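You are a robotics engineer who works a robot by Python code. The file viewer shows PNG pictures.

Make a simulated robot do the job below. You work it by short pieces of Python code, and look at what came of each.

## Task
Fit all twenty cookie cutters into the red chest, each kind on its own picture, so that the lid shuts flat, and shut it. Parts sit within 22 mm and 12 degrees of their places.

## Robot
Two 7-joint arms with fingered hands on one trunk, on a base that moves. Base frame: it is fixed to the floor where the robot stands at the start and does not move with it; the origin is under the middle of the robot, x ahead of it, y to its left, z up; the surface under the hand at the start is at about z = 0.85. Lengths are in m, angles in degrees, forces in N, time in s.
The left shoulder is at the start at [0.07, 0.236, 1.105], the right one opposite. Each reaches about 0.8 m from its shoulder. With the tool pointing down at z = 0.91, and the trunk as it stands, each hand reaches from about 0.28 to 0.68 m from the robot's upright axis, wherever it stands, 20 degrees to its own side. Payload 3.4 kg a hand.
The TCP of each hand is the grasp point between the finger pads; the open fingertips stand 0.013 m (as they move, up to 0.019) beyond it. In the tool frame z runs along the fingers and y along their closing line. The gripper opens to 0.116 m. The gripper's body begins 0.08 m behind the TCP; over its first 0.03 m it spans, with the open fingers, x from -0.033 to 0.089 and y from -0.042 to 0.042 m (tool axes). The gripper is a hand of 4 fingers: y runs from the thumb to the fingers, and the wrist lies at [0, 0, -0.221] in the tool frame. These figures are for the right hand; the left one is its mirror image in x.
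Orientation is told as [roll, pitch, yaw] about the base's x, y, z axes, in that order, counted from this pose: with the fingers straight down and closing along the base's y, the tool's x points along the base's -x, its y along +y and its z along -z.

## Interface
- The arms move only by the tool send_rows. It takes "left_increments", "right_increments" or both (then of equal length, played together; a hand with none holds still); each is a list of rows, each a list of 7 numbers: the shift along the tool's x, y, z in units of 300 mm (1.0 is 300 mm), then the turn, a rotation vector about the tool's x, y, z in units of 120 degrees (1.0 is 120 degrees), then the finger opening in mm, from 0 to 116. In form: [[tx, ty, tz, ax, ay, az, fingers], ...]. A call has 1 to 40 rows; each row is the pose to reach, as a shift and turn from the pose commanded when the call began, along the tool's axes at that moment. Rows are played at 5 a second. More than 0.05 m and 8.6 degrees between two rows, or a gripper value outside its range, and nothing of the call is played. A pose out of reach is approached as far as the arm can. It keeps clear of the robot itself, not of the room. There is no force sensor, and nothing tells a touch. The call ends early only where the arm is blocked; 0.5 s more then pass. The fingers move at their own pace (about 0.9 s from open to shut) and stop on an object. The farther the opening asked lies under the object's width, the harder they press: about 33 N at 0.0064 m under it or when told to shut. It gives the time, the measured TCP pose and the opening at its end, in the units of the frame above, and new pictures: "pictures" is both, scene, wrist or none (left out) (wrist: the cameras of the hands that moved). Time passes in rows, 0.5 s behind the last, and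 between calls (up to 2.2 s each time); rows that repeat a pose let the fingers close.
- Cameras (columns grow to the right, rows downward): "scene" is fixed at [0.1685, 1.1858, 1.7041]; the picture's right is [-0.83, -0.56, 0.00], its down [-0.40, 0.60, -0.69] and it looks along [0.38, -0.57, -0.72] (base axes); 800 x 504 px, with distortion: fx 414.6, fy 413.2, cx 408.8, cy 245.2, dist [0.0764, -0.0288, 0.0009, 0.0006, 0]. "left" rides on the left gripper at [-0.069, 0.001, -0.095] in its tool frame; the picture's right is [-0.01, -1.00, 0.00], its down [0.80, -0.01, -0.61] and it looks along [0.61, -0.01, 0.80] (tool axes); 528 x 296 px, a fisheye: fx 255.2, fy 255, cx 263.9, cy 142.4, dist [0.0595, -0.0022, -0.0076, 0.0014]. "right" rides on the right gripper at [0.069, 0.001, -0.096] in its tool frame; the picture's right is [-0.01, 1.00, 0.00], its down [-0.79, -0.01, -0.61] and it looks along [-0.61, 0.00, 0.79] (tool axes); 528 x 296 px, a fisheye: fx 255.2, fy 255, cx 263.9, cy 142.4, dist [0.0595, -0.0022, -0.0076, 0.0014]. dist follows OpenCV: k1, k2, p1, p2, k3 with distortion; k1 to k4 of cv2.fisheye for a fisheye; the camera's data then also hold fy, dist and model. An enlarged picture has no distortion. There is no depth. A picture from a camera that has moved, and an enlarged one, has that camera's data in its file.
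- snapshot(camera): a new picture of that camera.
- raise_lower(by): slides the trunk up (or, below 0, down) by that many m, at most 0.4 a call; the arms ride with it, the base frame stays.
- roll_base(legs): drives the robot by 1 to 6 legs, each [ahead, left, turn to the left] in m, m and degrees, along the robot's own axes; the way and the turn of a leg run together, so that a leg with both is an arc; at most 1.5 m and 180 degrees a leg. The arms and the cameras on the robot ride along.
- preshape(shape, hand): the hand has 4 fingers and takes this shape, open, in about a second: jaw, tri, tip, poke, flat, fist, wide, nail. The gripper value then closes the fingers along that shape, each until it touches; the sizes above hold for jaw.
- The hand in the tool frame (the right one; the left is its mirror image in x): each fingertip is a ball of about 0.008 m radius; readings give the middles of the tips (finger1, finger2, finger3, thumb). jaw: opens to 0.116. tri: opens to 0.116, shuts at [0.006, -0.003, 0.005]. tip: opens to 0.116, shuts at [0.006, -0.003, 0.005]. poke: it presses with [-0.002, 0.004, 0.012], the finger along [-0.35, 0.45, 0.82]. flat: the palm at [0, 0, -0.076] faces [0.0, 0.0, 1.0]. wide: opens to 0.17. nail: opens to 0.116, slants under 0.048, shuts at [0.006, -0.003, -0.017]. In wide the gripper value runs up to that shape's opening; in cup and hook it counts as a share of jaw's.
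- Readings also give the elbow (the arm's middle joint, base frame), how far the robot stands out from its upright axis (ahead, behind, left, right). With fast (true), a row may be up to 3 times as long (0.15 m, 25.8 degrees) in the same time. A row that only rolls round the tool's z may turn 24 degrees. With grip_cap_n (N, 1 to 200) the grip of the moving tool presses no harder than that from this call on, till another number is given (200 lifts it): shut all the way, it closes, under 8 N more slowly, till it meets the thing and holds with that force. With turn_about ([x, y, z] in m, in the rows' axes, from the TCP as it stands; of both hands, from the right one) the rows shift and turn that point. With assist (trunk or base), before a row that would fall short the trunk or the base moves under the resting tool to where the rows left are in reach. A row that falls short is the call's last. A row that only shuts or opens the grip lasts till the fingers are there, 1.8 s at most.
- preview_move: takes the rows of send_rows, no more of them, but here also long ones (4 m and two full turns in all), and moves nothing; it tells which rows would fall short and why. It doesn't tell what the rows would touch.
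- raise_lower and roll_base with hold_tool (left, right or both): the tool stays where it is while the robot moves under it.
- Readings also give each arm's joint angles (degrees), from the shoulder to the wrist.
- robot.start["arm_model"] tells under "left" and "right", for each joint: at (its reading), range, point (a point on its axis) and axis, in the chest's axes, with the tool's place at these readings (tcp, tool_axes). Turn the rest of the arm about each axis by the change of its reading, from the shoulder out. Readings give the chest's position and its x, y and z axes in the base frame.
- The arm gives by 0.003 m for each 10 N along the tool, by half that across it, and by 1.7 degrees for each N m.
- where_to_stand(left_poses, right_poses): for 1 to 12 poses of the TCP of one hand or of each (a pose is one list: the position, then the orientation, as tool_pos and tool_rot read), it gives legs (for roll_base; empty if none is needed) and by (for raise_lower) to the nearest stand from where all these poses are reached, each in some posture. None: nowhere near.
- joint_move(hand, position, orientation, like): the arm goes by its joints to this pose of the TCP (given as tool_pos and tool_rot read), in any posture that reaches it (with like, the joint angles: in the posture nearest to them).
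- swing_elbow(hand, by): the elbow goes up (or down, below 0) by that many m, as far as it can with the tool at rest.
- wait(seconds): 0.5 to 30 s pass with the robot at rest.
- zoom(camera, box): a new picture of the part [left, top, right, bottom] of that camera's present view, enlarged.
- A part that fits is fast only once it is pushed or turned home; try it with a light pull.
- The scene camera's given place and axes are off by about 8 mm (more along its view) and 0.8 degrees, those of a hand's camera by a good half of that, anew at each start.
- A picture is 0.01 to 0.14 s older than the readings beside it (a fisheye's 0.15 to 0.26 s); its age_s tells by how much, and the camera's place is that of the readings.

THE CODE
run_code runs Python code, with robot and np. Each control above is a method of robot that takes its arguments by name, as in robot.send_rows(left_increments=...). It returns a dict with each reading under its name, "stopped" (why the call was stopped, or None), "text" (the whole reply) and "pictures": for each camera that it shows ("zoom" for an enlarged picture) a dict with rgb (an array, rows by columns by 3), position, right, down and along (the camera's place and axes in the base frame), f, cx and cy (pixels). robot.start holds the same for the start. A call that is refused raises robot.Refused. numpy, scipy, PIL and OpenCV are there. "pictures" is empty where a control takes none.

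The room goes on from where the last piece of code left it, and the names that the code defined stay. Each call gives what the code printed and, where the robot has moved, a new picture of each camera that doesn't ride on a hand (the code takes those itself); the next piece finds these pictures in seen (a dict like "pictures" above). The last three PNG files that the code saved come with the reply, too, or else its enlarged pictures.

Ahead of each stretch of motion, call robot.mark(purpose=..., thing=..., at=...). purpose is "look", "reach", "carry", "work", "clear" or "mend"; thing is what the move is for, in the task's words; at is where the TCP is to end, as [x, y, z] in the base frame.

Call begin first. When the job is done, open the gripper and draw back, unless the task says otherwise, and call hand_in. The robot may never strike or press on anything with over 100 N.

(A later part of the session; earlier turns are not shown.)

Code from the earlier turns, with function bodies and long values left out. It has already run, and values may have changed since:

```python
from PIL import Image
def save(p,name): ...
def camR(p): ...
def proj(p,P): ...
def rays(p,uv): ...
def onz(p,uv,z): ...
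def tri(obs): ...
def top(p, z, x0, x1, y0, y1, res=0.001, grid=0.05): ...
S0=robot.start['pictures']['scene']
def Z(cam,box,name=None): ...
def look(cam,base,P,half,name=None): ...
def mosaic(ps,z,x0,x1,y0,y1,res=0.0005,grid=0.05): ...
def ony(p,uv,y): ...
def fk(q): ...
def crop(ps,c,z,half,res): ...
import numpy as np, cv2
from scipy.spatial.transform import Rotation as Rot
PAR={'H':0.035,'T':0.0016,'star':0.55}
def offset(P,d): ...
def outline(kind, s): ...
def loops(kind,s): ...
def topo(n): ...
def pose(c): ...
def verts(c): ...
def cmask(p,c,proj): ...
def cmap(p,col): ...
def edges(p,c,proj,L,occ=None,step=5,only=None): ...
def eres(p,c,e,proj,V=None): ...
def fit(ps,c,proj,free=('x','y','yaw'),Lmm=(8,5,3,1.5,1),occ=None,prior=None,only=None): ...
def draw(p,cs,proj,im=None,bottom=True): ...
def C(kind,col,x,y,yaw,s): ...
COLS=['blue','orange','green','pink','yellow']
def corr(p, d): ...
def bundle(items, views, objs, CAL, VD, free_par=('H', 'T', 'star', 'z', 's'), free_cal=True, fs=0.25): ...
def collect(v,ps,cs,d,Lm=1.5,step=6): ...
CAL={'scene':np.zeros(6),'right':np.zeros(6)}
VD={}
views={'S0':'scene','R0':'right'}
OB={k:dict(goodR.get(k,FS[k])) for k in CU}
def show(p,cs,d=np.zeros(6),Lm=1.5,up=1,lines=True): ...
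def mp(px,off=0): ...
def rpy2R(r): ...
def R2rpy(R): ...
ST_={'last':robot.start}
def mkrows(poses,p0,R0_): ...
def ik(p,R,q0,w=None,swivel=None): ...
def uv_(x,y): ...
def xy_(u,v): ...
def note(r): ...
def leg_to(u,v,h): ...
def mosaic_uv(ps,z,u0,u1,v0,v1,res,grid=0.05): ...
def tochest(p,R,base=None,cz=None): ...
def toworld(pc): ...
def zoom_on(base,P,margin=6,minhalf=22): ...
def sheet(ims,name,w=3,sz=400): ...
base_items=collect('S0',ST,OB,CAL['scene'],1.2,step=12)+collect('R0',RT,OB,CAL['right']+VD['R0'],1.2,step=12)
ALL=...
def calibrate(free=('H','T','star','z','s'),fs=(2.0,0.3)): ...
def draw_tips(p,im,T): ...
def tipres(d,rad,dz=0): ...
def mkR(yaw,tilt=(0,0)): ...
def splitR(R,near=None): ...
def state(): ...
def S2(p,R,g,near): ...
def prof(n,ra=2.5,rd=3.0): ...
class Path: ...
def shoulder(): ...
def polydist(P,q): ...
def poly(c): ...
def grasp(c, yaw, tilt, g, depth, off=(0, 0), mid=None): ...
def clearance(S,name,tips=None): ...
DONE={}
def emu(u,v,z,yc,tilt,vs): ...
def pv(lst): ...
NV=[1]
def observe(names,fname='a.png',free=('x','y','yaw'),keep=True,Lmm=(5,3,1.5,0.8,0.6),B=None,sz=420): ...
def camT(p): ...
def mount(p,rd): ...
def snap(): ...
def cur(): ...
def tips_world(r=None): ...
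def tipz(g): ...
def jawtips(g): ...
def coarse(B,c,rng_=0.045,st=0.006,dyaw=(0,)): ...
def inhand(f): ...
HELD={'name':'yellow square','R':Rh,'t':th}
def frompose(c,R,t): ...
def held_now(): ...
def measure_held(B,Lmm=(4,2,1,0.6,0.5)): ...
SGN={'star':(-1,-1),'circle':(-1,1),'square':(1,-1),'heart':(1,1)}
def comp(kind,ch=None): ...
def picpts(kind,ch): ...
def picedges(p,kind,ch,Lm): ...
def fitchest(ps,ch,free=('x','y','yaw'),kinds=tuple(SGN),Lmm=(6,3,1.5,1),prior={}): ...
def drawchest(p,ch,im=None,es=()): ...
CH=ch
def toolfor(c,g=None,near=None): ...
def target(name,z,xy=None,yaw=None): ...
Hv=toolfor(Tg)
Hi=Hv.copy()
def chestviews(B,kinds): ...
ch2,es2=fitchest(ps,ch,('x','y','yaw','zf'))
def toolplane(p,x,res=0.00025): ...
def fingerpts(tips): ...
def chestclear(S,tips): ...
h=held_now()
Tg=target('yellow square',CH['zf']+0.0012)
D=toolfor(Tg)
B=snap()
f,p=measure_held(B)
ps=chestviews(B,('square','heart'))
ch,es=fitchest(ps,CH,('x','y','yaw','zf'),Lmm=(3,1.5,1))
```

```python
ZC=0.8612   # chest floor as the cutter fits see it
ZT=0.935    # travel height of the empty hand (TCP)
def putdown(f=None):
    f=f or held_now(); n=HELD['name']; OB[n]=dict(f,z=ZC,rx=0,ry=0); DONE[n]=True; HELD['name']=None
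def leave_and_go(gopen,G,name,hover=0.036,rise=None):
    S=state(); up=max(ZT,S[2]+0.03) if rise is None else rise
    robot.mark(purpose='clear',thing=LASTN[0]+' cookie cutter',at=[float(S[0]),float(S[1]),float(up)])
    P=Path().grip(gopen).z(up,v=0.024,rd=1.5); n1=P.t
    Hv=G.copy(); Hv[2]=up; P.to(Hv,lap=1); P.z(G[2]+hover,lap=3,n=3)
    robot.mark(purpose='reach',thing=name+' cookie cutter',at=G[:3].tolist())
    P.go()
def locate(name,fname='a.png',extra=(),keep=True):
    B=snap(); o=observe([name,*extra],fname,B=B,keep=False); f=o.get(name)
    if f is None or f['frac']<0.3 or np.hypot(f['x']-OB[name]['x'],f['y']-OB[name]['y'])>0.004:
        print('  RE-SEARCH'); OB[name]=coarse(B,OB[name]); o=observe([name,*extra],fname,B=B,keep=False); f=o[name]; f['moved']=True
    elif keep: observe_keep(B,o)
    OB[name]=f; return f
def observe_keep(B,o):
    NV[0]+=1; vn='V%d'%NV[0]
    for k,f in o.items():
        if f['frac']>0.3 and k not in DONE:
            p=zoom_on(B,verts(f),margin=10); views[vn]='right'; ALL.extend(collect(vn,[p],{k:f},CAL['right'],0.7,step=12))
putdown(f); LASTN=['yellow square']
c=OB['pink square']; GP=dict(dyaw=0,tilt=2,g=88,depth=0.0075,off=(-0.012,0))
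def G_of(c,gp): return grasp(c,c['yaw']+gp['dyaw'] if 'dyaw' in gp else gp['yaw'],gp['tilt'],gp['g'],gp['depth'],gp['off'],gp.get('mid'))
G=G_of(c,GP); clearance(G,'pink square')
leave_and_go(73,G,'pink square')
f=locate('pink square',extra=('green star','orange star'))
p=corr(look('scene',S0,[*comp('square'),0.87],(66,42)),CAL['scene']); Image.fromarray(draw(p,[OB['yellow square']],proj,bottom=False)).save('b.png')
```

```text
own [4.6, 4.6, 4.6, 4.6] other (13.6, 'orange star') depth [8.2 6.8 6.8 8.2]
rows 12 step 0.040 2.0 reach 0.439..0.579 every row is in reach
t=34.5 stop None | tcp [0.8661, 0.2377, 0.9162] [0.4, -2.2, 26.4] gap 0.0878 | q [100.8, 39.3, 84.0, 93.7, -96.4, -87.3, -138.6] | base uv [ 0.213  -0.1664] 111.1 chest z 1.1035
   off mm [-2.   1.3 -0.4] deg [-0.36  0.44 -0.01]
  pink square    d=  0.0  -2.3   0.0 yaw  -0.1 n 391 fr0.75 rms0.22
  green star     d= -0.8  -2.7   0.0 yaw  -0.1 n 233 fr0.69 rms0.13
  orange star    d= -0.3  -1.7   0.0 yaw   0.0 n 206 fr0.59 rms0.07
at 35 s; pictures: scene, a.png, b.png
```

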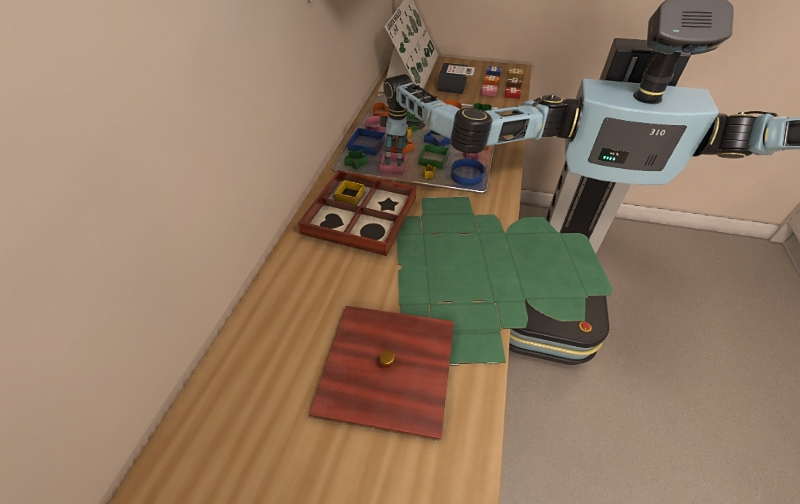

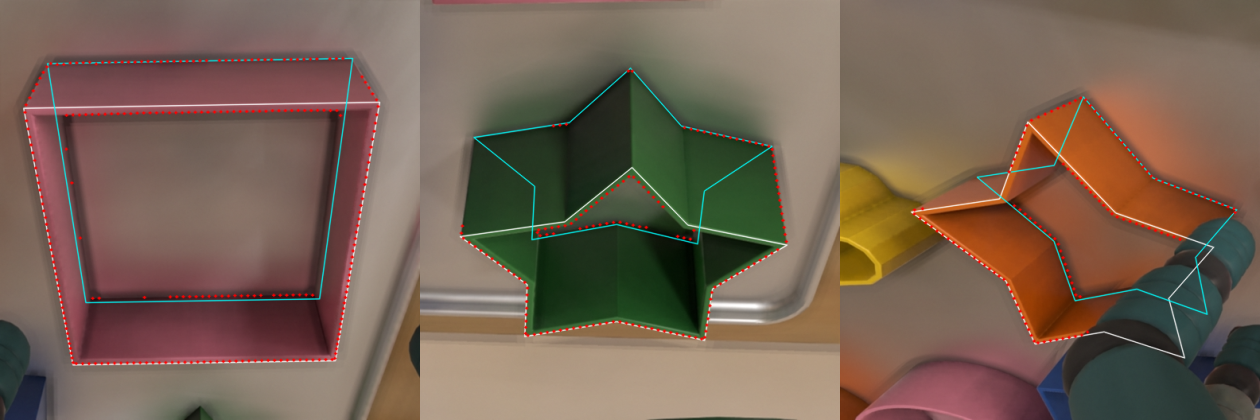

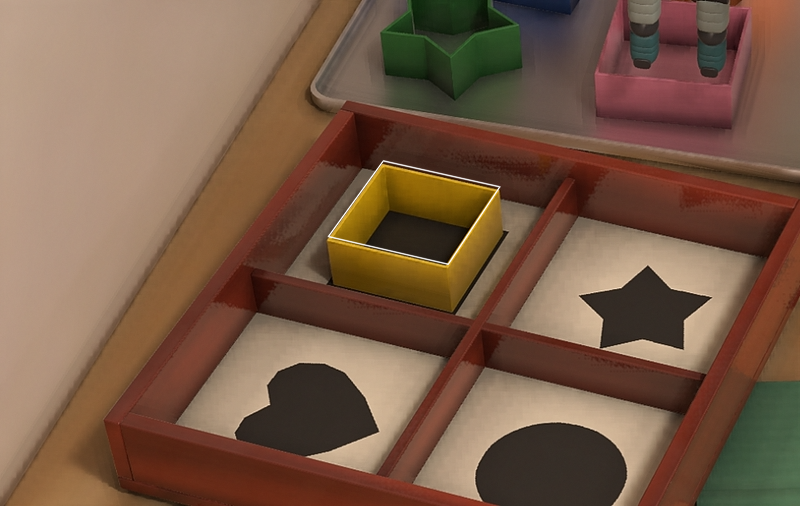

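```python
TRAY={k:dict(v) for k,v in OB.items()}; TRAY['yellow square'].update(x=1.1566,y=-0.1123,yaw=17.6,z=OB['blue star']['z'],rx=0,ry=0)
def calibrate(free=('H','T','star','z','s'),fs=(1.0,0.25)):
    for f_ in fs:
        O,Cc,Vv,info=bundle(base_items+ALL,views,TRAY,CAL,VD,free_par=free,fs=f_); TRAY.update(O); CAL.update(Cc); VD.update(Vv)
    for k in OB:
        OB[k]['s']=TRAY[k]['s']
        if k not in DONE and k!=HELD['name'] and not OB[k].get('moved'): OB[k]=dict(TRAY[k])
    print(info,{k:v.round(2) for k,v in CAL.items()},{k:np.round(v,4) for k,v in PAR.items() if k!='heart'},'ztray',round(TRAY['blue star']['z'],4))
    print({kd:[round(OB[c+' '+kd]['s']*1e3,2) for c in COLS] for kd in SGN})
calibrate(); print({k:v.round(2) for k,v in VD.items()})
f=locate('pink square',None,keep=False)
def descend_close(name,gp,gclose,cap=12,tips=None,f=None):
    f=OB[name]; assert f['frac']>0.3,'poor fit'
    G=G_of(f,gp); G[3]=state()[3]+(G[3]-state()[3]+180)%360-180; clearance(G,name,tips)
    Path().to(G,v=0.012).grip(gclose).hold(1).go(grip_cap_n=cap)
    print('  tips',ST_['last']['right_fingertips'])
    B=snap(); HELD['name']=name; HELD['R'],HELD['t']=inhand(f); h,p=measure_held(B,Lmm=(5,3,1.5,0.8,0.5)); print('  in hand',HELD['t']*1e3)
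    Image.fromarray(np.hstack([cv2.resize(show(p,[h],CAL['right'],Lm=0.6),(400,400)),cv2.resize(B['rgb'],(714,400))])).save('a.png'); return h
h=descend_close('pink square',GP,71)
```

```text
{'right': array([0.67, 1.59, 2.05, 0.07, 0.08, 0.08]), 'scene': array([2.06, 1.76, 2.02, 0.03, 0.06, 0.05]), 'g': array([0.07, 0.05, 0.17, 2.16]), 'cost': 0.0461} {'scene': array([  0.4 ,   4.14, -13.16,   0.03,  -0.21,  -0.93]), 'right': array([-5.46,  2.15, -9.23,  0.19,  0.07,  0.15])} {'H': 0.0297, 'T': 0.0014, 'star': 0.5977} ztray 0.8529
{'star': [59.58, 50.53, 41.62, 32.57, 23.64], 'circle': [55.74, 50.74, 45.69, 40.78, 35.96], 'square': [53.71, 48.73, 43.75, 38.8, 33.73], 'heart': [56.63, 47.14, 37.59, 28.27, 18.56]}
{'R0': array([ 0.15,  0.2 ,  0.32,  0.02, -0.02,  0.08]), 'S0': array([ 0.,  0., -0.,  0., -0., -0.]), 'V1': array([-0.58, -0.44, -0.11,  0.03, -0.06, -0.01]), 'V2': array([ 0.03,  0.  ,  0.02,  0.04,  0.06, -0.06]), 'V8': array([ 0.47,  0.31, -0.17, -0.06,  0.04,  0.02])}
  pink square    d= -0.2  -0.8   0.0 yaw  -0.1 n 394 fr0.75 rms0.14
 own [4.7, 4.7, 4.7, 4.7] other (13.6, 'orange star') depth [8.2 6.8 6.8 8.2]
rows 8 step 0.010 0.1 reach 0.436..0.438 every row is in reach
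t=37.6 stop None | tcp [0.8705, 0.2351, 0.8811] [-0.3, -2.0, 27.0] gap 0.0732 | q [98.4, 40.6, 90.1, 93.1, -94.6, -82.6, -139.3] | base uv [ 0.213  -0.1664] 111.1 chest z 1.1035
   off mm [0.7 0.  1. ] deg [ 0.34 -0.26 -0.13]
  tips [[0.0195, 0.0451, 0.0044], [-0.0191, 0.0455, 0.0056], [-0.0199, -0.0443, 0.0051], [0.0194, -0.0437, 0.0047]]
  held shift mm [ 1.6 -0.7  0.2] yaw -0.6 tilt -0.1 0.4 n347 fr0.74 rms0.06
  in hand [-11.533    0.1268  26.8889]
at 38 s; pictures: scene, a.png
```

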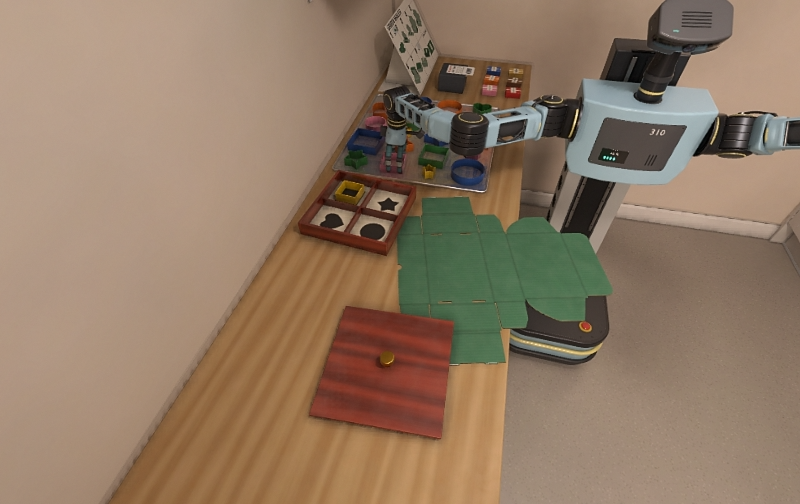

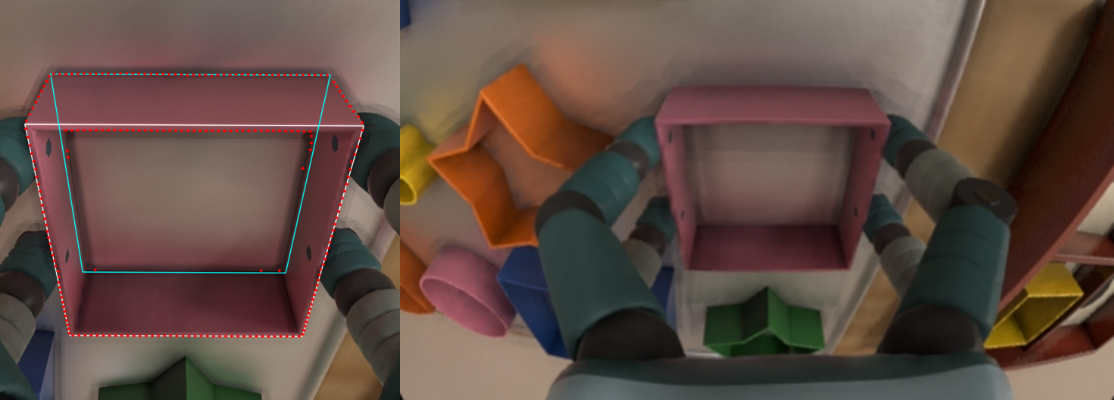

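```python
PER={'square':90,'star':72,'circle':None,'heart':360}
def nest(kind): return [c+' '+kind for c in COLS[::-1] if c+' '+kind in DONE]
def ideal(name,ch=None):
    ch=ch or CH; c=OB[name]; xy=comp(c['kind'],ch)
    if c['kind']=='heart': xy=xy+(HOFF-0.079*c['s'])*np.array([np.cos(np.radians(ch['yaw'])),np.sin(np.radians(ch['yaw']))])
    return xy
HOFF=0.002
def goal(name,z,toolyaw):
    # pose for the held cutter: on the inner one, drawn a little to the picture's middle; toolyaw picks among equal turns
    c=OB[name]; kind=c['kind']; xy=ideal(name); yaw=CH['yaw']; ns=nest(kind)
    if ns:
        i=OB[ns[-1]]; e=np.array([i['x'],i['y']])-ideal(ns[-1]); L=np.linalg.norm(e); xy=xy+e*max(0,1-0.0008/(L+1e-9))
        if PER[kind]: dy=(i['yaw']-yaw+PER[kind]/2)%PER[kind]-PER[kind]/2; yaw+=np.sign(dy)*max(0,abs(dy)-0.7)
    want=held_now()['yaw']+toolyaw-state()[3]
    yaw=want if PER[kind] is None else yaw+PER[kind]*np.round((want-yaw)/PER[kind])
    return dict(c,x=xy[0],y=xy[1],z=z,yaw=yaw,rx=0,ry=0)
def carry(toolyaw,zh=0.902,lift=0.917):
    name=HELD['name']; Hv=toolfor(goal(name,zh,toolyaw),near=toolyaw); h=held_now(); S=state(); up=S[2]+max(0,lift-h['z'])
    robot.mark(purpose='carry',thing=name+' cookie cutter',at=[float(Hv[0]),float(Hv[1]),float(Hv[2]-zh+ZC)])
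    P=Path(); lap=0
    if up-S[2]>0.004: P.z(up,v=0.024,rd=1.5); lap=1
    Hi=Hv.copy(); Hi[2]=up; P.to(Hi,lap=lap).z(Hv[2],lap=2,n=3).hold(1); P.go()
def survey(Lmm=(3,1.5,0.8,0.6),heldL=(4,2,1,0.6,0.5)):
    name=HELD['name']; kind=OB[name]['kind']; B=snap(); h,p=measure_held(B,heldL); ims=[show(p,[h],CAL['right'],Lm=0.6)]
    ks=[k for k in SGN if len(nest(k))<(2 if k in('square','circle') else 4)]
    if ks:
        ps=chestviews(B,ks); ch,es=fitchest(ps,CH,kinds=ks,Lmm=(4,2,1),prior={'x':.3,'y':.3,'yaw':.5})
        print('  chest d',(np.array([ch['x']-CH['x'],ch['y']-CH['y']])*1e3).round(1),'yaw %.2f n%d rms%.2f'%(ch['yaw'],ch['n'],ch['rms']))
        if ch['n']>60 and ch['rms']<0.35: CH.update(x=ch['x'],y=ch['y'],yaw=ch['yaw'])
    for k in nest(kind)[-1:]:
        c=OB[k]; q=zoom_on(B,verts(c),margin=10); qc=corr(q,CAL['right']); occ=cv2.dilate(cmask(qc,h,proj),np.ones((7,7),np.uint8))
        f=fit([qc],c,proj,Lmm=Lmm,occ=[occ],prior={'x':.1,'y':.1,'yaw':.1})
        print('  inner %s moved'%k,(np.array([f['x']-c['x'],f['y']-c['y']])*1e3).round(1),'yaw %.1f n%d fr%.2f rms%.2f'%(f['yaw']-c['yaw'],f['n'],f['frac'],f['rms']),'off ideal',((np.array([f['x'],f['y']])-ideal(k))*1e3).round(1))
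        if f['n']>30: OB[k]=f
        ims.append(show(q,[f],CAL['right'],Lm=0.6))
    e=np.array([h['x'],h['y']])-ideal(name); per=PER[kind]
    print('  held off ideal',(e*1e3).round(1),'yaw',None if per is None else round((h['yaw']-CH['yaw']+per/2)%per-per/2,1),'above floor %.1f'%((h['z']-ZC)*1e3),'gap to inner %.1f'%gap_inner(h))
    ims=[cv2.resize(i,(400,400),interpolation=cv2.INTER_AREA) for i in ims]+[cv2.resize(drawchest(corr(B,CAL['right']),CH),(714,400))]
    Image.fromarray(np.hstack(ims)).save('a.png'); return h
def gap_inner(h):
    ns=[k for k in nest(h['kind']) if OB[k]['s']<h['s']-1e-4]
    if not ns: return 99
    V=verts(h); n=len(V)//4; Pi=V[3*n:,:2]; Po=poly(OB[ns[-1]])
    return 1e3*min(min(-polydist(Pi,q) for q in Po),min(polydist(Po,q) for q in Pi))
carry(CH['yaw']); h=survey()
```

```text
rows 14 step 0.037 1.7 reach 0.439..0.563 every row is in reach
t=40.7 stop None | tcp [0.878, 0.4514, 0.9286] [-0.2, -2.4, 17.1] gap 0.0731 | q [97.7, 47.4, 84.6, 40.4, -94.0, -91.4, -84.2] | base uv [ 0.2129 -0.1664] 111.1 chest z 1.1036
   off mm [-1.6  1.3  0.2] deg [0.3  0.14 0.04]
  held shift mm [0.1 0.  0. ] yaw 0.0 tilt -0.1 0.1 n391 fr0.83 rms0.05
  chest d [3.1 0.1] yaw 16.03 n201 rms0.14
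  inner yellow square moved [1.6 2.3] yaw -0.0 n165 fr0.44 rms0.18 off ideal [-1.7  1.6]
  held off ideal [-4.2  1.2] yaw 0.4 above floor 40.1 gap to inner 0.9
at 41 s; pictures: scene, a.png
```

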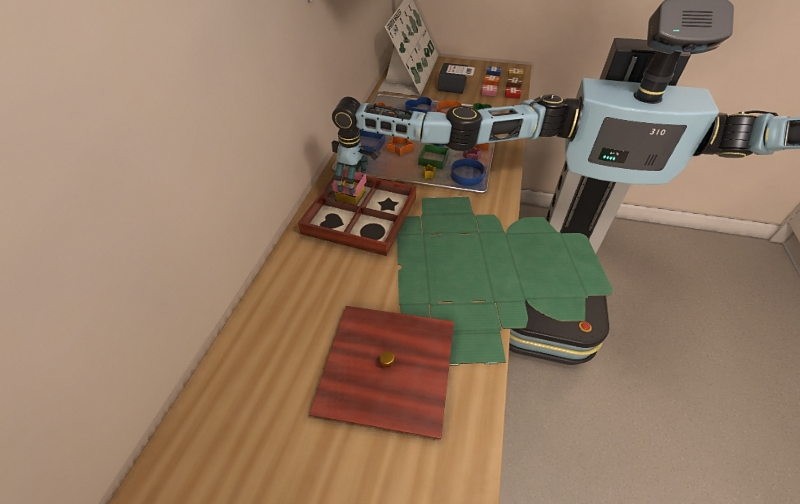

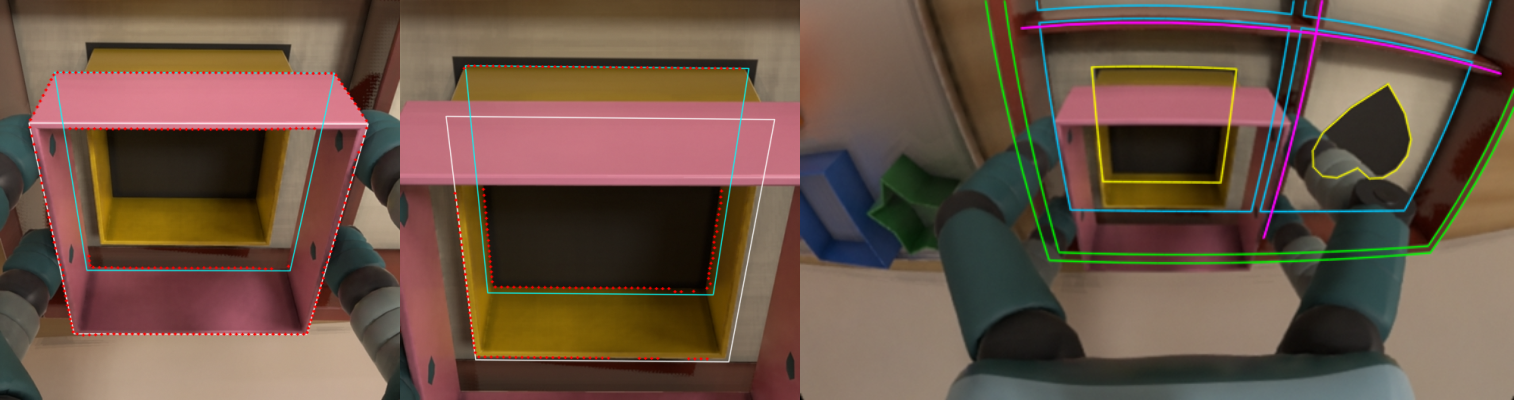

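```python
def shift_chest(dx,dy,dz,dyaw=0):
    global ZC
    c,s=np.cos(np.radians(dyaw)),np.sin(np.radians(dyaw)); C0=np.array([CH['x'],CH['y']])
    for k in DONE:
        o=OB[k]; v=np.array([[c,-s],[s,c]])@(np.array([o['x'],o['y']])-C0)+C0+[dx,dy]; o.update(x=v[0],y=v[1],z=o['z']+dz,yaw=o['yaw']+dyaw)
    CH['x']+=dx; CH['y']+=dy; CH['yaw']+=dyaw
    for k in('zf','zr','zd'): CH[k]+=dz
    ZC+=dz
def survey(Lmm=(3,1.5,0.8,0.6),heldL=(4,2,1,0.6,0.5)):
    global ZC
    name=HELD['name']; kind=OB[name]['kind']; B=snap(); h,p=measure_held(B,heldL); ims=[show(p,[h],CAL['right'],Lm=0.6)]
    ks=[k for k in SGN if len(nest(k))<(2 if k in('square','circle') else 2)]; okc=False
    if ks:
        ps=chestviews(B,ks); ch,es=fitchest(ps,CH,('x','y','yaw','zf'),kinds=ks,Lmm=(5,3,1.5,1),prior={'x':.1,'y':.1,'yaw':.5,'zf':.2})
        d=np.array([ch[k]-CH[k] for k in('x','y','zf')]); print('  chest d',(d*1e3).round(1),'yaw %.2f n%d rms%.2f'%(ch['yaw'],ch['n'],ch['rms']))
        if ch['n']>100 and ch['rms']<0.2 and np.abs(d).max()<0.006: shift_chest(*d,ch['yaw']-CH['yaw']); okc=True
    for k in nest(kind)[-1:]:
        c=OB[k]; q=zoom_on(B,verts(c),margin=10); qc=corr(q,CAL['right']); occ=cv2.dilate(cmask(qc,h,proj),np.ones((7,7),np.uint8))
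        f=fit([qc],c,proj,('x','y','z','yaw'),Lmm=Lmm,occ=[occ],prior={'x':.1,'y':.1,'yaw':.1,'z':.3})
        print('  inner %s moved'%k,(np.array([f[a]-c[a] for a in 'xyz'])*1e3).round(1),'yaw %.1f n%d fr%.2f rms%.2f'%(f['yaw']-c['yaw'],f['n'],f['frac'],f['rms']),'off ideal',((np.array([f['x'],f['y']])-ideal(k))*1e3).round(1))
        if f['n']>30:
            if not okc: shift_chest(*[f[a]-c[a] for a in 'xyz'])
            OB[k]=f; ZC=f['z']
        ims.append(show(q,[f],CAL['right'],Lm=0.6))
    e=np.array([h['x'],h['y']])-ideal(name); per=PER[kind]
    print('  held off ideal',(e*1e3).round(1),'yaw',None if per is None else round((h['yaw']-CH['yaw']+per/2)%per-per/2,1),'above floor %.1f'%((h['z']-ZC)*1e3),'gap to inner %.1f'%gap_inner(h),'ZC %.4f zf %.4f'%(ZC,CH['zf']))
    ims=[cv2.resize(i,(400,400),interpolation=cv2.INTER_AREA) for i in ims]+[cv2.resize(drawchest(corr(B,CAL['right']),CH),(714,400))]
    Image.fromarray(np.hstack(ims)).save('a.png'); return h
CH['zr']=CH['zf']+0.0375; CH['zd']=CH['zf']+0.025
h=survey()
def plan_down(tips,minclear=0.8,extra=0.0004):
    name=HELD['name']; ty=state()[3]
    for dz in np.arange(extra,0.03,0.0005):
        D=toolfor(goal(name,ZC+dz,ty)); cl=chestclear(D,tips)
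        if cl>=minclear: break
    print('  release %.1f mm above floor, finger clearance %.1f'%(dz*1e3,cl),'move',(D-state())[:6]*[1e3,1e3,1e3,1,1,1]); return D
D=plan_down(jawtips(81.5))
```

```text
held shift mm [ 0.  0. -0.] yaw 0.0 tilt -0.1 0.1 n395 fr0.83 rms0.04
  chest d [ 0.2  1.5 -1.9] yaw 16.12 n254 rms0.15
  inner yellow square moved [ 0.9 -1.9 -0.7] yaw -0.0 n353 fr0.94 rms0.04 off ideal [-0.8 -0.3]
  held off ideal [-4.5 -0.3] yaw 0.3 above floor 42.7 gap to inner -0.1 ZC 0.8586 zf 0.8584
  release 1.9 mm above floor, finger clearance 0.9 move [  4.3691   0.3635 -40.7799  -0.3251   0.0437  -0.0593]
at 41 s; pictures: a.png
```

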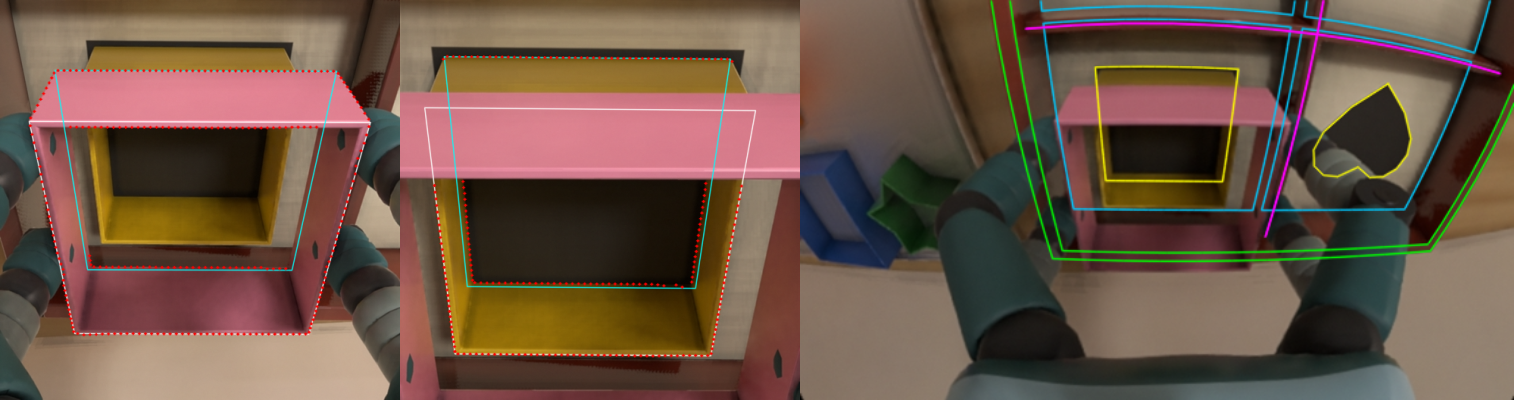

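```python
def insert(D,v=0.011):
    h=held_now(); name=HELD['name']; P=Path(); zb=D[2]-( toolfor(goal(name,ZC,state()[3]))[2]-ZC)  # bottom height at D
    top_=ZC+PAR['H']+0.005; A=D.copy(); A[2]=min(state()[2],D[2]+max(0,top_-zb))
    lat=np.linalg.norm((D-state())[:2]); ang=np.linalg.norm((D-state())[3:6])
    if lat>0.0008 or ang>0.7: P.to(A,n=2 if lat<0.008 else 3,ra=0.5,rd=1.5)
    P.to(D,v=v,ra=1.5,rd=2.0); P.go()
insert(D); h=survey()
```

```text
rows 7 step 0.010 0.3 reach 0.562..0.565 every row is in reach
t=42.4 stop None | tcp [0.8827, 0.4509, 0.8879] [-0.4, -2.3, 16.6] gap 0.0731 | q [91.5, 48.9, 89.7, 38.6, -91.8, -87.9, -83.0] | base uv [ 0.213  -0.1664] 111.1 chest z 1.1036
   off mm [-0.  -0.8  1.1] deg [-0.23 -0.18  0.08]
  held shift mm [ 0.3  0.1 -0.1] yaw -0.0 tilt -0.1 -0.3 n256 fr0.54 rms0.04
  chest d [-0.2 -1.9  0.1] yaw 16.17 n157 rms0.10
  inner yellow square moved [ 0.4  0.4 -0.6] yaw 0.0 n195 fr0.99 rms0.02 off ideal [-0.4  0.2]
  held off ideal [0.6 0.4] yaw -0.3 above floor 2.9 gap to inner 2.4 ZC 0.8580 zf 0.8585
at 42 s; pictures: scene, a.png
```

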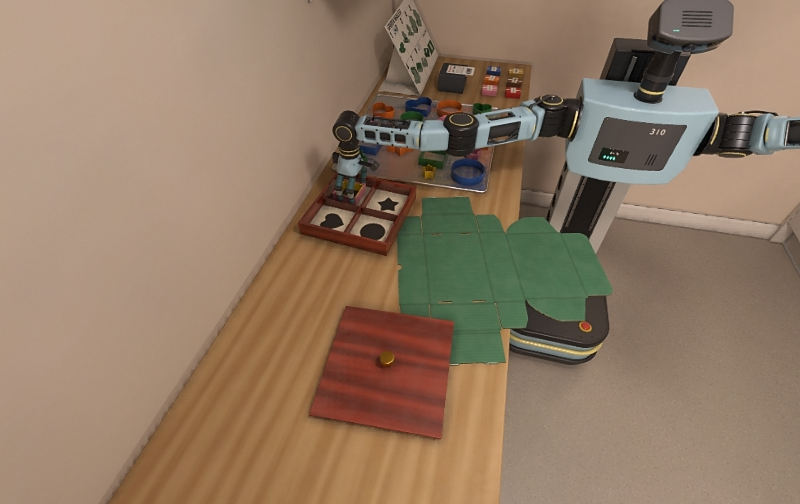

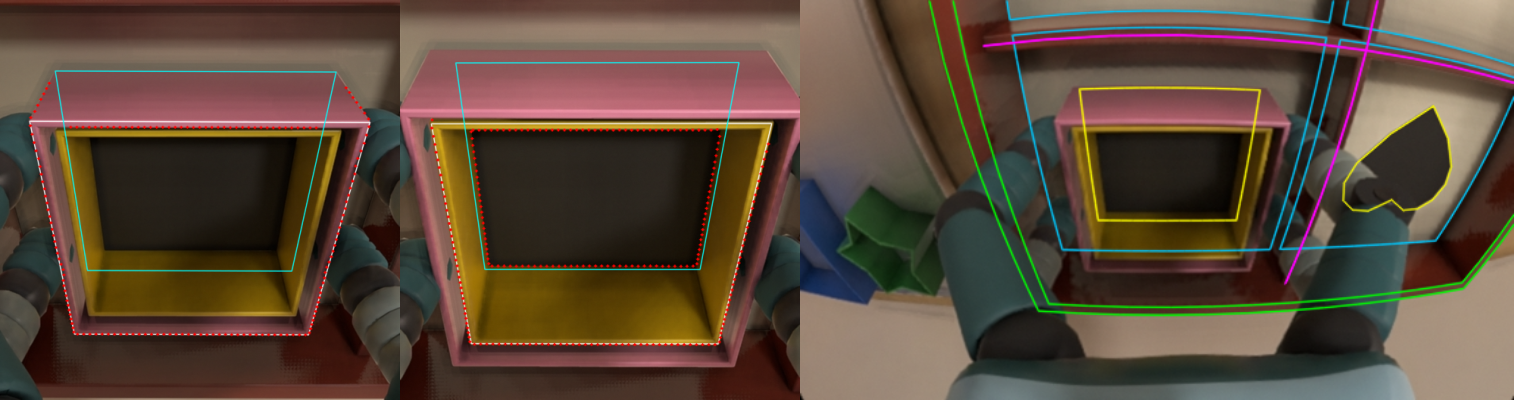

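```python
def next_pick(gopen,name,gp,tips=None,extra=()):
    if HELD['name']: LASTN[0]=HELD['name']; putdown()
    G=G_of(OB[name],gp); clearance(G,name,tips); leave_and_go(gopen,G,name); return locate(name,extra=extra)
def chestpic(fname='b.png',kinds=None):
    p=corr(look('scene',S0,[CH['x'],CH['y'],0.87],(66,42)),CAL['scene']); save(p,fname); return p
def dry(lst):
    p0,Rr=cur(); print(robot.preview_move(right_increments=mkrows([(S[:3],mkR(S[3],S[4:6]),80) for S in lst],p0,Rr))['text'].split('\n')[0])
GP=dict(dyaw=0,tilt=0,g=98,depth=0.0065,off=(-0.016,0)); G=G_of(OB['green square'],GP); up=np.r_[0,0,.06,0,0,0,0]
dry([state()+up,G+up,G,G+up])
```

```text
every row is in reach
at 42 s; pictures: scene
```

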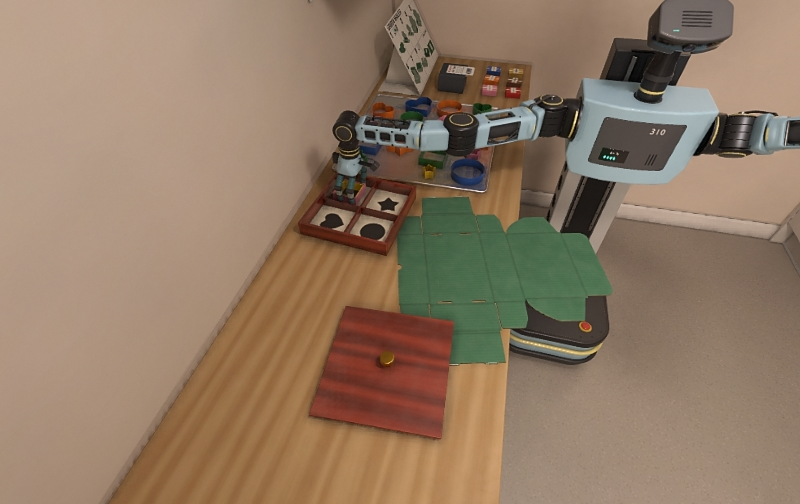

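```python
f=next_pick(81.5,'green square',GP); chestpic()
if f['frac']>0.4 and not f.get('moved'): h=descend_close('green square',GP,81)
```

```text
own [4.8, 4.8, 4.8, 4.8] other (7.0, 'yellow star') depth [6.5 6.5 6.5 6.5]
rows 15 step 0.040 0.3 reach 0.323..0.565 every row is in reach
t=47.1 stop None | tcp [0.7738, 0.1199, 0.9169] [0.0, 0.0, 17.5] gap 0.0991 | q [100.6, 35.4, 80.9, 123.4, -98.6, -87.9, -155.6] | base uv [ 0.213  -0.1664] 111.1 chest z 1.1033
   off mm [-0.1 -0.5 -0.2] deg [-0.13  0.   -0.  ]
  green square   d= -0.4   0.1   0.0 yaw   0.1 n 306 fr0.58 rms0.17
 own [4.8, 4.8, 4.8, 4.8] other (6.7, 'yellow star') depth [6.5 6.5 6.5 6.5]
rows 8 step 0.009 0.1 reach 0.322..0.323 every row is in reach
t=49.8 stop None | tcp [0.7746, 0.1211, 0.8829] [0.2, 0.0, 17.9] gap 0.0831 | q [100.2, 36.0, 87.6, 123.5, -94.8, -82.6, -156.2] | base uv [ 0.213  -0.1664] 111.1 chest z 1.1033
   off mm [1.1 0.7 1.8] deg [0.17 0.19 0.06]
  tips [[0.0195, 0.0502, 0.0042], [-0.0191, 0.0499, 0.0042], [-0.0188, -0.0482, 0.0054], [0.0191, -0.0478, 0.0053]]
  held shift mm [ 0.   1.4 -0. ] yaw -0.2 tilt 0.0 0.0 n266 fr0.55 rms0.04
  in hand [-15.2795   0.0506  28.6064]
at 50 s; pictures: scene, b.png, a.png
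```

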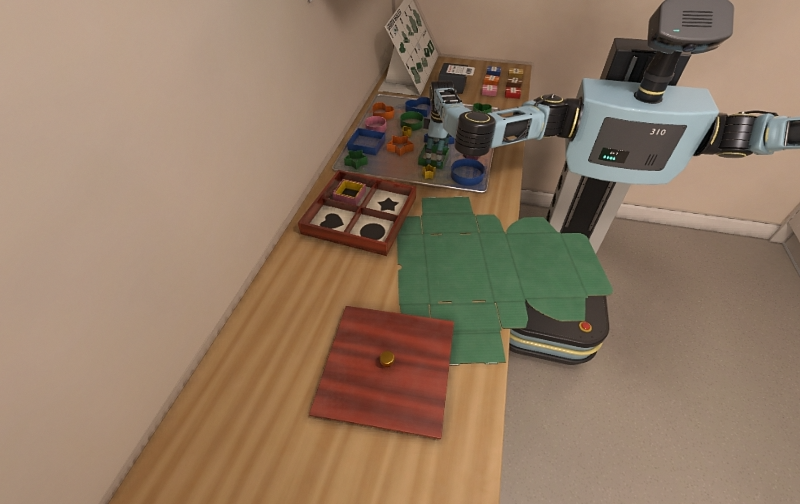

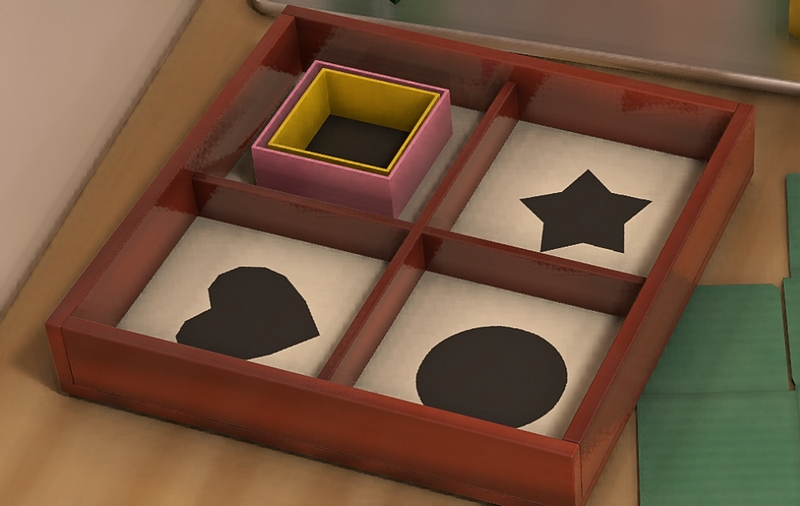

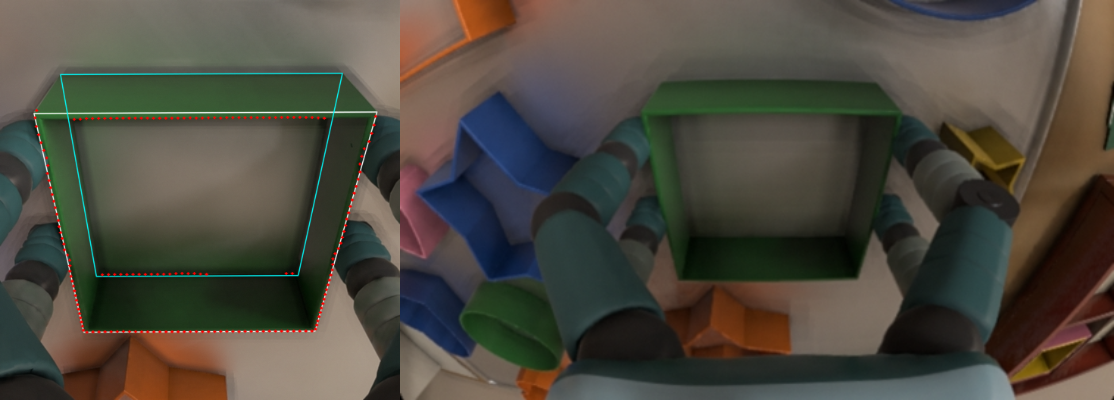

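```python
carry(CH['yaw']); h=survey(); D=plan_down(jawtips(90.5))
```

```text
rows 17 step 0.039 0.2 reach 0.324..0.572 every row is in reach
t=54.7 stop None | tcp [0.8805, 0.4487, 0.9308] [0.0, 0.0, 16.8] gap 0.0832 | q [98.9, 52.4, 83.4, 32.4, -93.2, -94.2, -80.8] | base uv [ 0.213  -0.1664] 111.1 chest z 1.1041
   off mm [ 0.2 -0.5  0.2] deg [ 0.26 -0.02 -0.05]
  held shift mm [ 0.1  0.3 -0. ] yaw -0.1 tilt -0.2 0.0 n361 fr0.75 rms0.06
  chest d [0.  0.9 1.3] yaw 16.14 n204 rms0.09
  inner pink square moved [0.3 0.1 0. ] yaw -0.1 n181 fr0.45 rms0.05 off ideal [1.  0.5]
  held off ideal [ 1.4 -0.6] yaw 0.1 above floor 42.7 gap to inner 2.1 ZC 0.8594 zf 0.8598
  release 19.4 mm above floor, finger clearance 1.0 move [ -1.1986   0.62   -23.3692  -0.0917   0.1942  -0.0397]
at 55 s; pictures: scene, a.png
```

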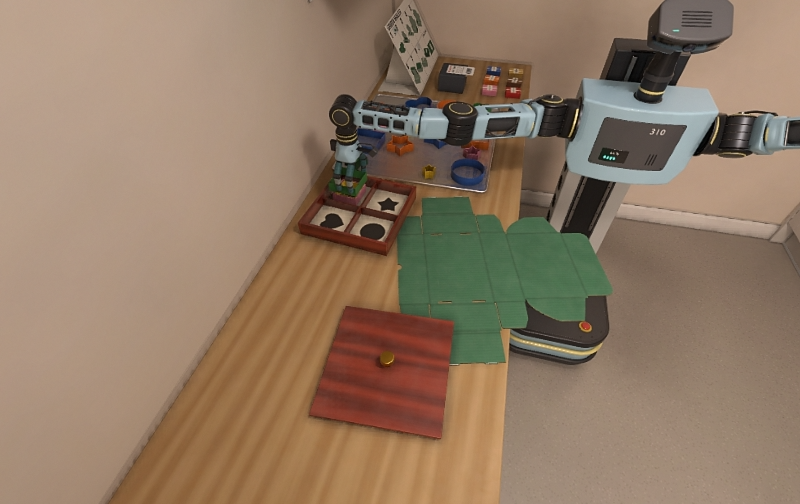

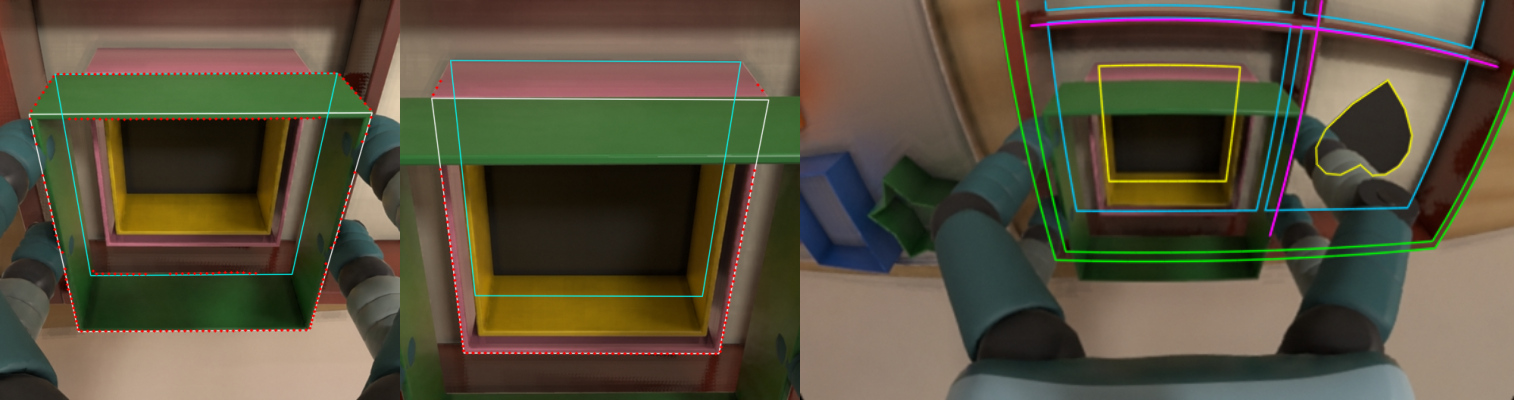

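```python
def plan_down(tips,minclear=0.2,extra=0.0004,bias=(0,0),dzmax=0.026):
    name=HELD['name']; ty=state()[3]; a=np.radians(CH['yaw']); b=np.array([[np.cos(a),-np.sin(a)],[np.sin(a),np.cos(a)]])@np.array(bias)
    for dz in np.arange(extra,dzmax,0.0005):
        g=goal(name,ZC+dz,ty); g['x']+=b[0]; g['y']+=b[1]; D=toolfor(g); cl=chestclear(D,tips)+0.5
        if cl>=minclear: break
    print('  release %.1f mm above floor, finger clearance %.1f, gap to inner %.1f'%(dz*1e3,cl,gap_inner(g)),'move',((D-state())[:6]*[1e3,1e3,1e3,1,1,1]).round(1)); return D
D=plan_down(jawtips(90),bias=(0,0.001),minclear=0.4)
insert(D); h=survey()
```

```text
release 10.4 mm above floor, finger clearance 0.5, gap to inner 2.5 move [ -1.5   1.6 -32.4  -0.1   0.2  -0. ]
rows 6 step 0.010 0.2 reach 0.568..0.571 every row is in reach
t=56.4 stop None | tcp [0.8781, 0.4497, 0.8983] [-0.1, -0.1, 16.4] gap 0.0832 | q [93.2, 50.9, 87.8, 35.5, -91.3, -91.4, -81.6] | base uv [ 0.213  -0.1664] 111.1 chest z 1.1041
   off mm [-1.9 -1.   0. ] deg [-0.21 -0.38  0.11]
  held shift mm [-0.4 -0.4  0.1] yaw -0.4 tilt -1.4 0.4 n229 fr0.48 rms0.07
  chest d [-0.7 -0.3 -1.4] yaw 16.11 n177 rms0.10
  inner pink square moved [0.2 0.1 0. ] yaw 0.1 n29 fr0.14 rms0.01 off ideal [1.2 0.6]
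  held off ideal [-1.1 -0.6] yaw -0.7 above floor 12.3 gap to inner 1.0 ZC 0.8580 zf 0.8584
at 56 s; pictures: scene, a.png
```

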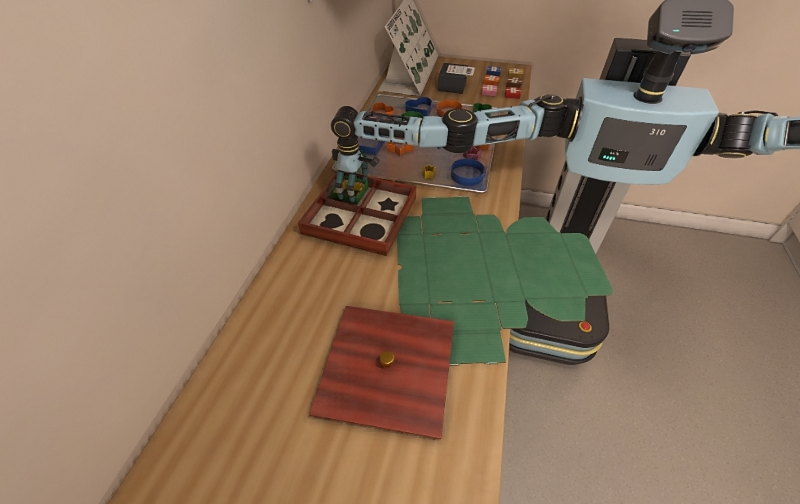

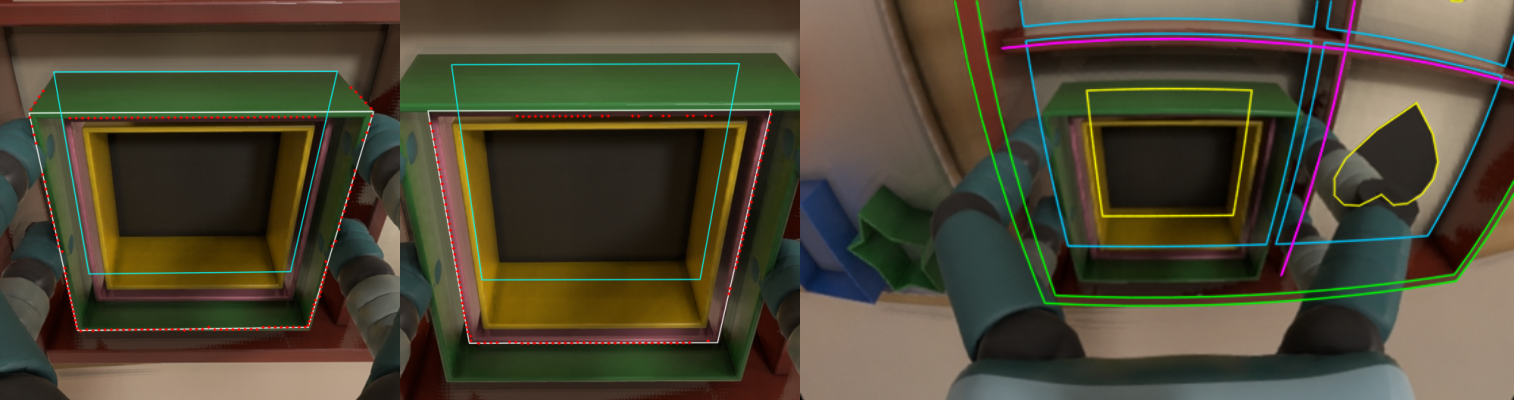

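```python
GP=dict(dyaw=-90,tilt=0,g=108,depth=0.006,off=(-0.02,0))
for o in (-0.024,-0.02,-0.016):
    GP['off']=(o,0); clearance(G_of(OB['orange square'],GP),'orange square')
GP['off']=(-0.02,0)
f=next_pick(90,'orange square',GP); chestpic()
```

```text
own [4.8, 4.8, 4.8, 4.8] other (14.7, 'blue star') depth [6. 6. 6. 6.]
 own [4.8, 4.8, 4.8, 4.8] other (11.7, 'blue star') depth [6. 6. 6. 6.]
 own [4.8, 4.8, 4.8, 4.8] other (8.9, 'blue star') depth [6. 6. 6. 6.]
 own [4.8, 4.8, 4.8, 4.8] other (11.7, 'blue star') depth [6. 6. 6. 6.]
rows 17 step 0.041 6.2 reach 0.287..0.569 every row is in reach
t=61.4 stop None | tcp [0.7192, -0.0444, 0.9141] [0.1, 0.0, -63.0] gap 0.107 | q [102.9, 62.7, 72.9, 131.3, -98.0, -90.4, -110.8] | base uv [ 0.213  -0.1664] 111.1 chest z 1.1002
   off mm [ 2.6  0.5 -3.5] deg [ 0.31  0.05 -0.09]
  orange square  d= -1.1  -1.7   0.0 yaw  -0.0 n 324 fr0.63 rms0.10
at 61 s; pictures: scene, a.png, b.png
```

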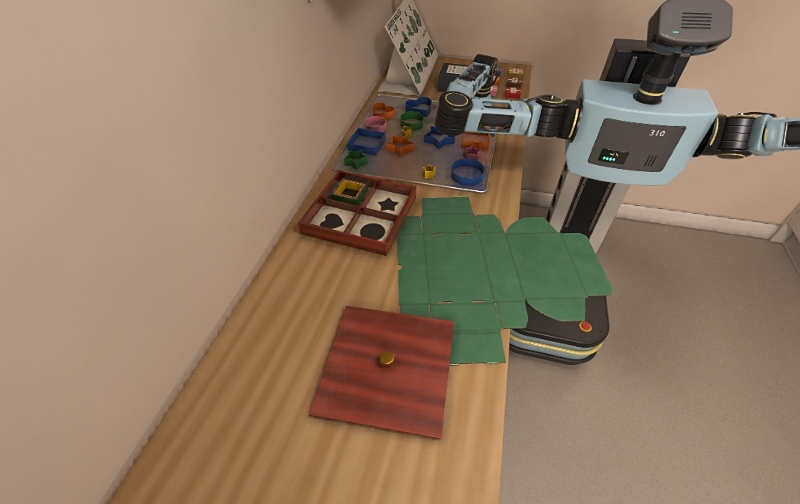

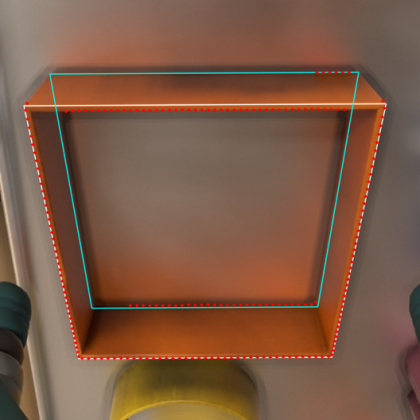

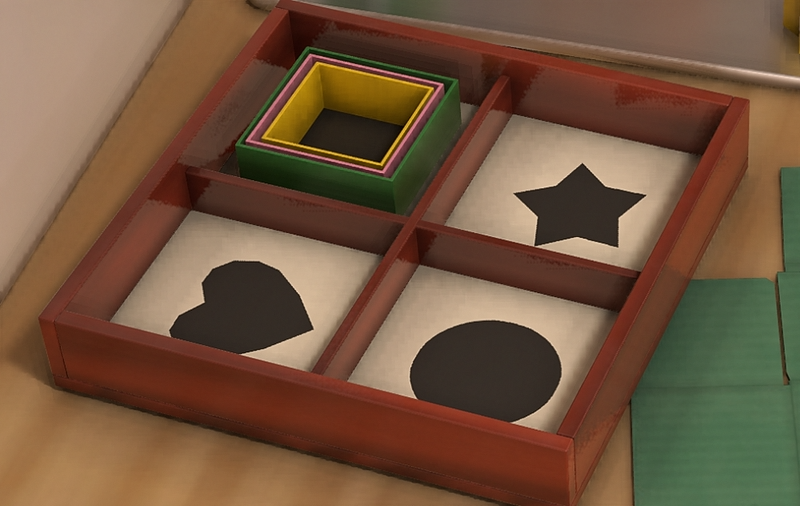

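```python
def locate(name,fname='a.png',extra=(),keep=True):
    B=snap(); fr=('x','y','z','yaw'); z0=TRAY[name]['z']; OB[name]['z']=z0
    o=observe([name,*extra],fname,B=B,keep=False,free=fr); f=o.get(name)
    if f is None or f['frac']<0.3 or np.hypot(f['x']-OB[name]['x'],f['y']-OB[name]['y'])>0.005 or abs(f['z']-z0)>0.004:
        print('  RE-SEARCH'); OB[name]=coarse(B,OB[name]); o=observe([name,*extra],fname,B=B,keep=False,free=fr); f=o[name]; f['moved']=True
    elif keep: observe_keep(B,o)
    OB[name]=f; return f
f=locate('orange square',None,keep=False)
assert not f.get('moved')
h=descend_close('orange square',GP,91)
assert h['frac']>0.3 and abs(h['rx'])+abs(h['ry'])<3 and ST_['last']['right_finger_gap']>0.09
carry(CH['yaw']); h=survey(); D=plan_down(jawtips(101),minclear=0.4)
```

```text
orange square  d=  0.0  -0.2  -0.3 yaw   0.0 n 318 fr0.61 rms0.06
 own [4.8, 4.8, 4.8, 4.8] other (12.1, 'blue star') depth [6. 6. 6. 6.]
rows 8 step 0.009 0.1 reach 0.284..0.287 every row is in reach
t=64.1 stop None | tcp [0.7157, -0.0468, 0.8815] [0.1, -0.1, -63.5] gap 0.0946 | q [105.4, 63.6, 77.9, 132.1, -93.8, -84.3, -111.6] | base uv [ 0.213  -0.1664] 111.1 chest z 1.1002
   off mm [ 0.1 -0.   0.3] deg [-0.19 -0.04 -0.13]
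  tips [[0.019, 0.0549, 0.0047], [-0.0191, 0.0553, 0.0044], [-0.0184, -0.0532, 0.0047], [0.0188, -0.054, 0.0051]]
  held shift mm [-0.  -1.   0.6] yaw -0.3 tilt -0.2 0.0 n265 fr0.55 rms0.06
  in hand [-19.7495  -0.1528  27.9786]
rows 21 step 0.041 6.2 reach 0.284..0.568 every row is in reach
t=69.5 stop None | tcp [0.8741, 0.4477, 0.9321] [0.6, 0.3, 16.2] gap 0.0946 | q [99.1, 49.8, 82.8, 37.1, -92.6, -95.1, -82.4] | base uv [ 0.213  -0.1664] 111.1 chest z 1.0994
   off mm [-0.7 -0.8  2.1] deg [-0.02  0.36  0.31]
  held shift mm [0.2 0.1 0.1] yaw -0.0 tilt 0.4 0.9 n420 fr0.88 rms0.07
  chest d [-1.5  0.2  2.5] yaw 16.11 n277 rms0.09
  inner green square moved [ 0.9 -0.1  0. ] yaw 0.7 n171 fr0.42 rms0.03 off ideal [-0.2 -0.7]
  held off ideal [-1. -1.] yaw -0.1 above floor 43.5 gap to inner 2.6 ZC 0.8605 zf 0.8609
  release 22.9 mm above floor, finger clearance 0.7, gap to inner 3.0 move [  0.6   1.2 -20.9   0.1  -0.4  -0.9]
at 69 s; pictures: scene, a.png
```

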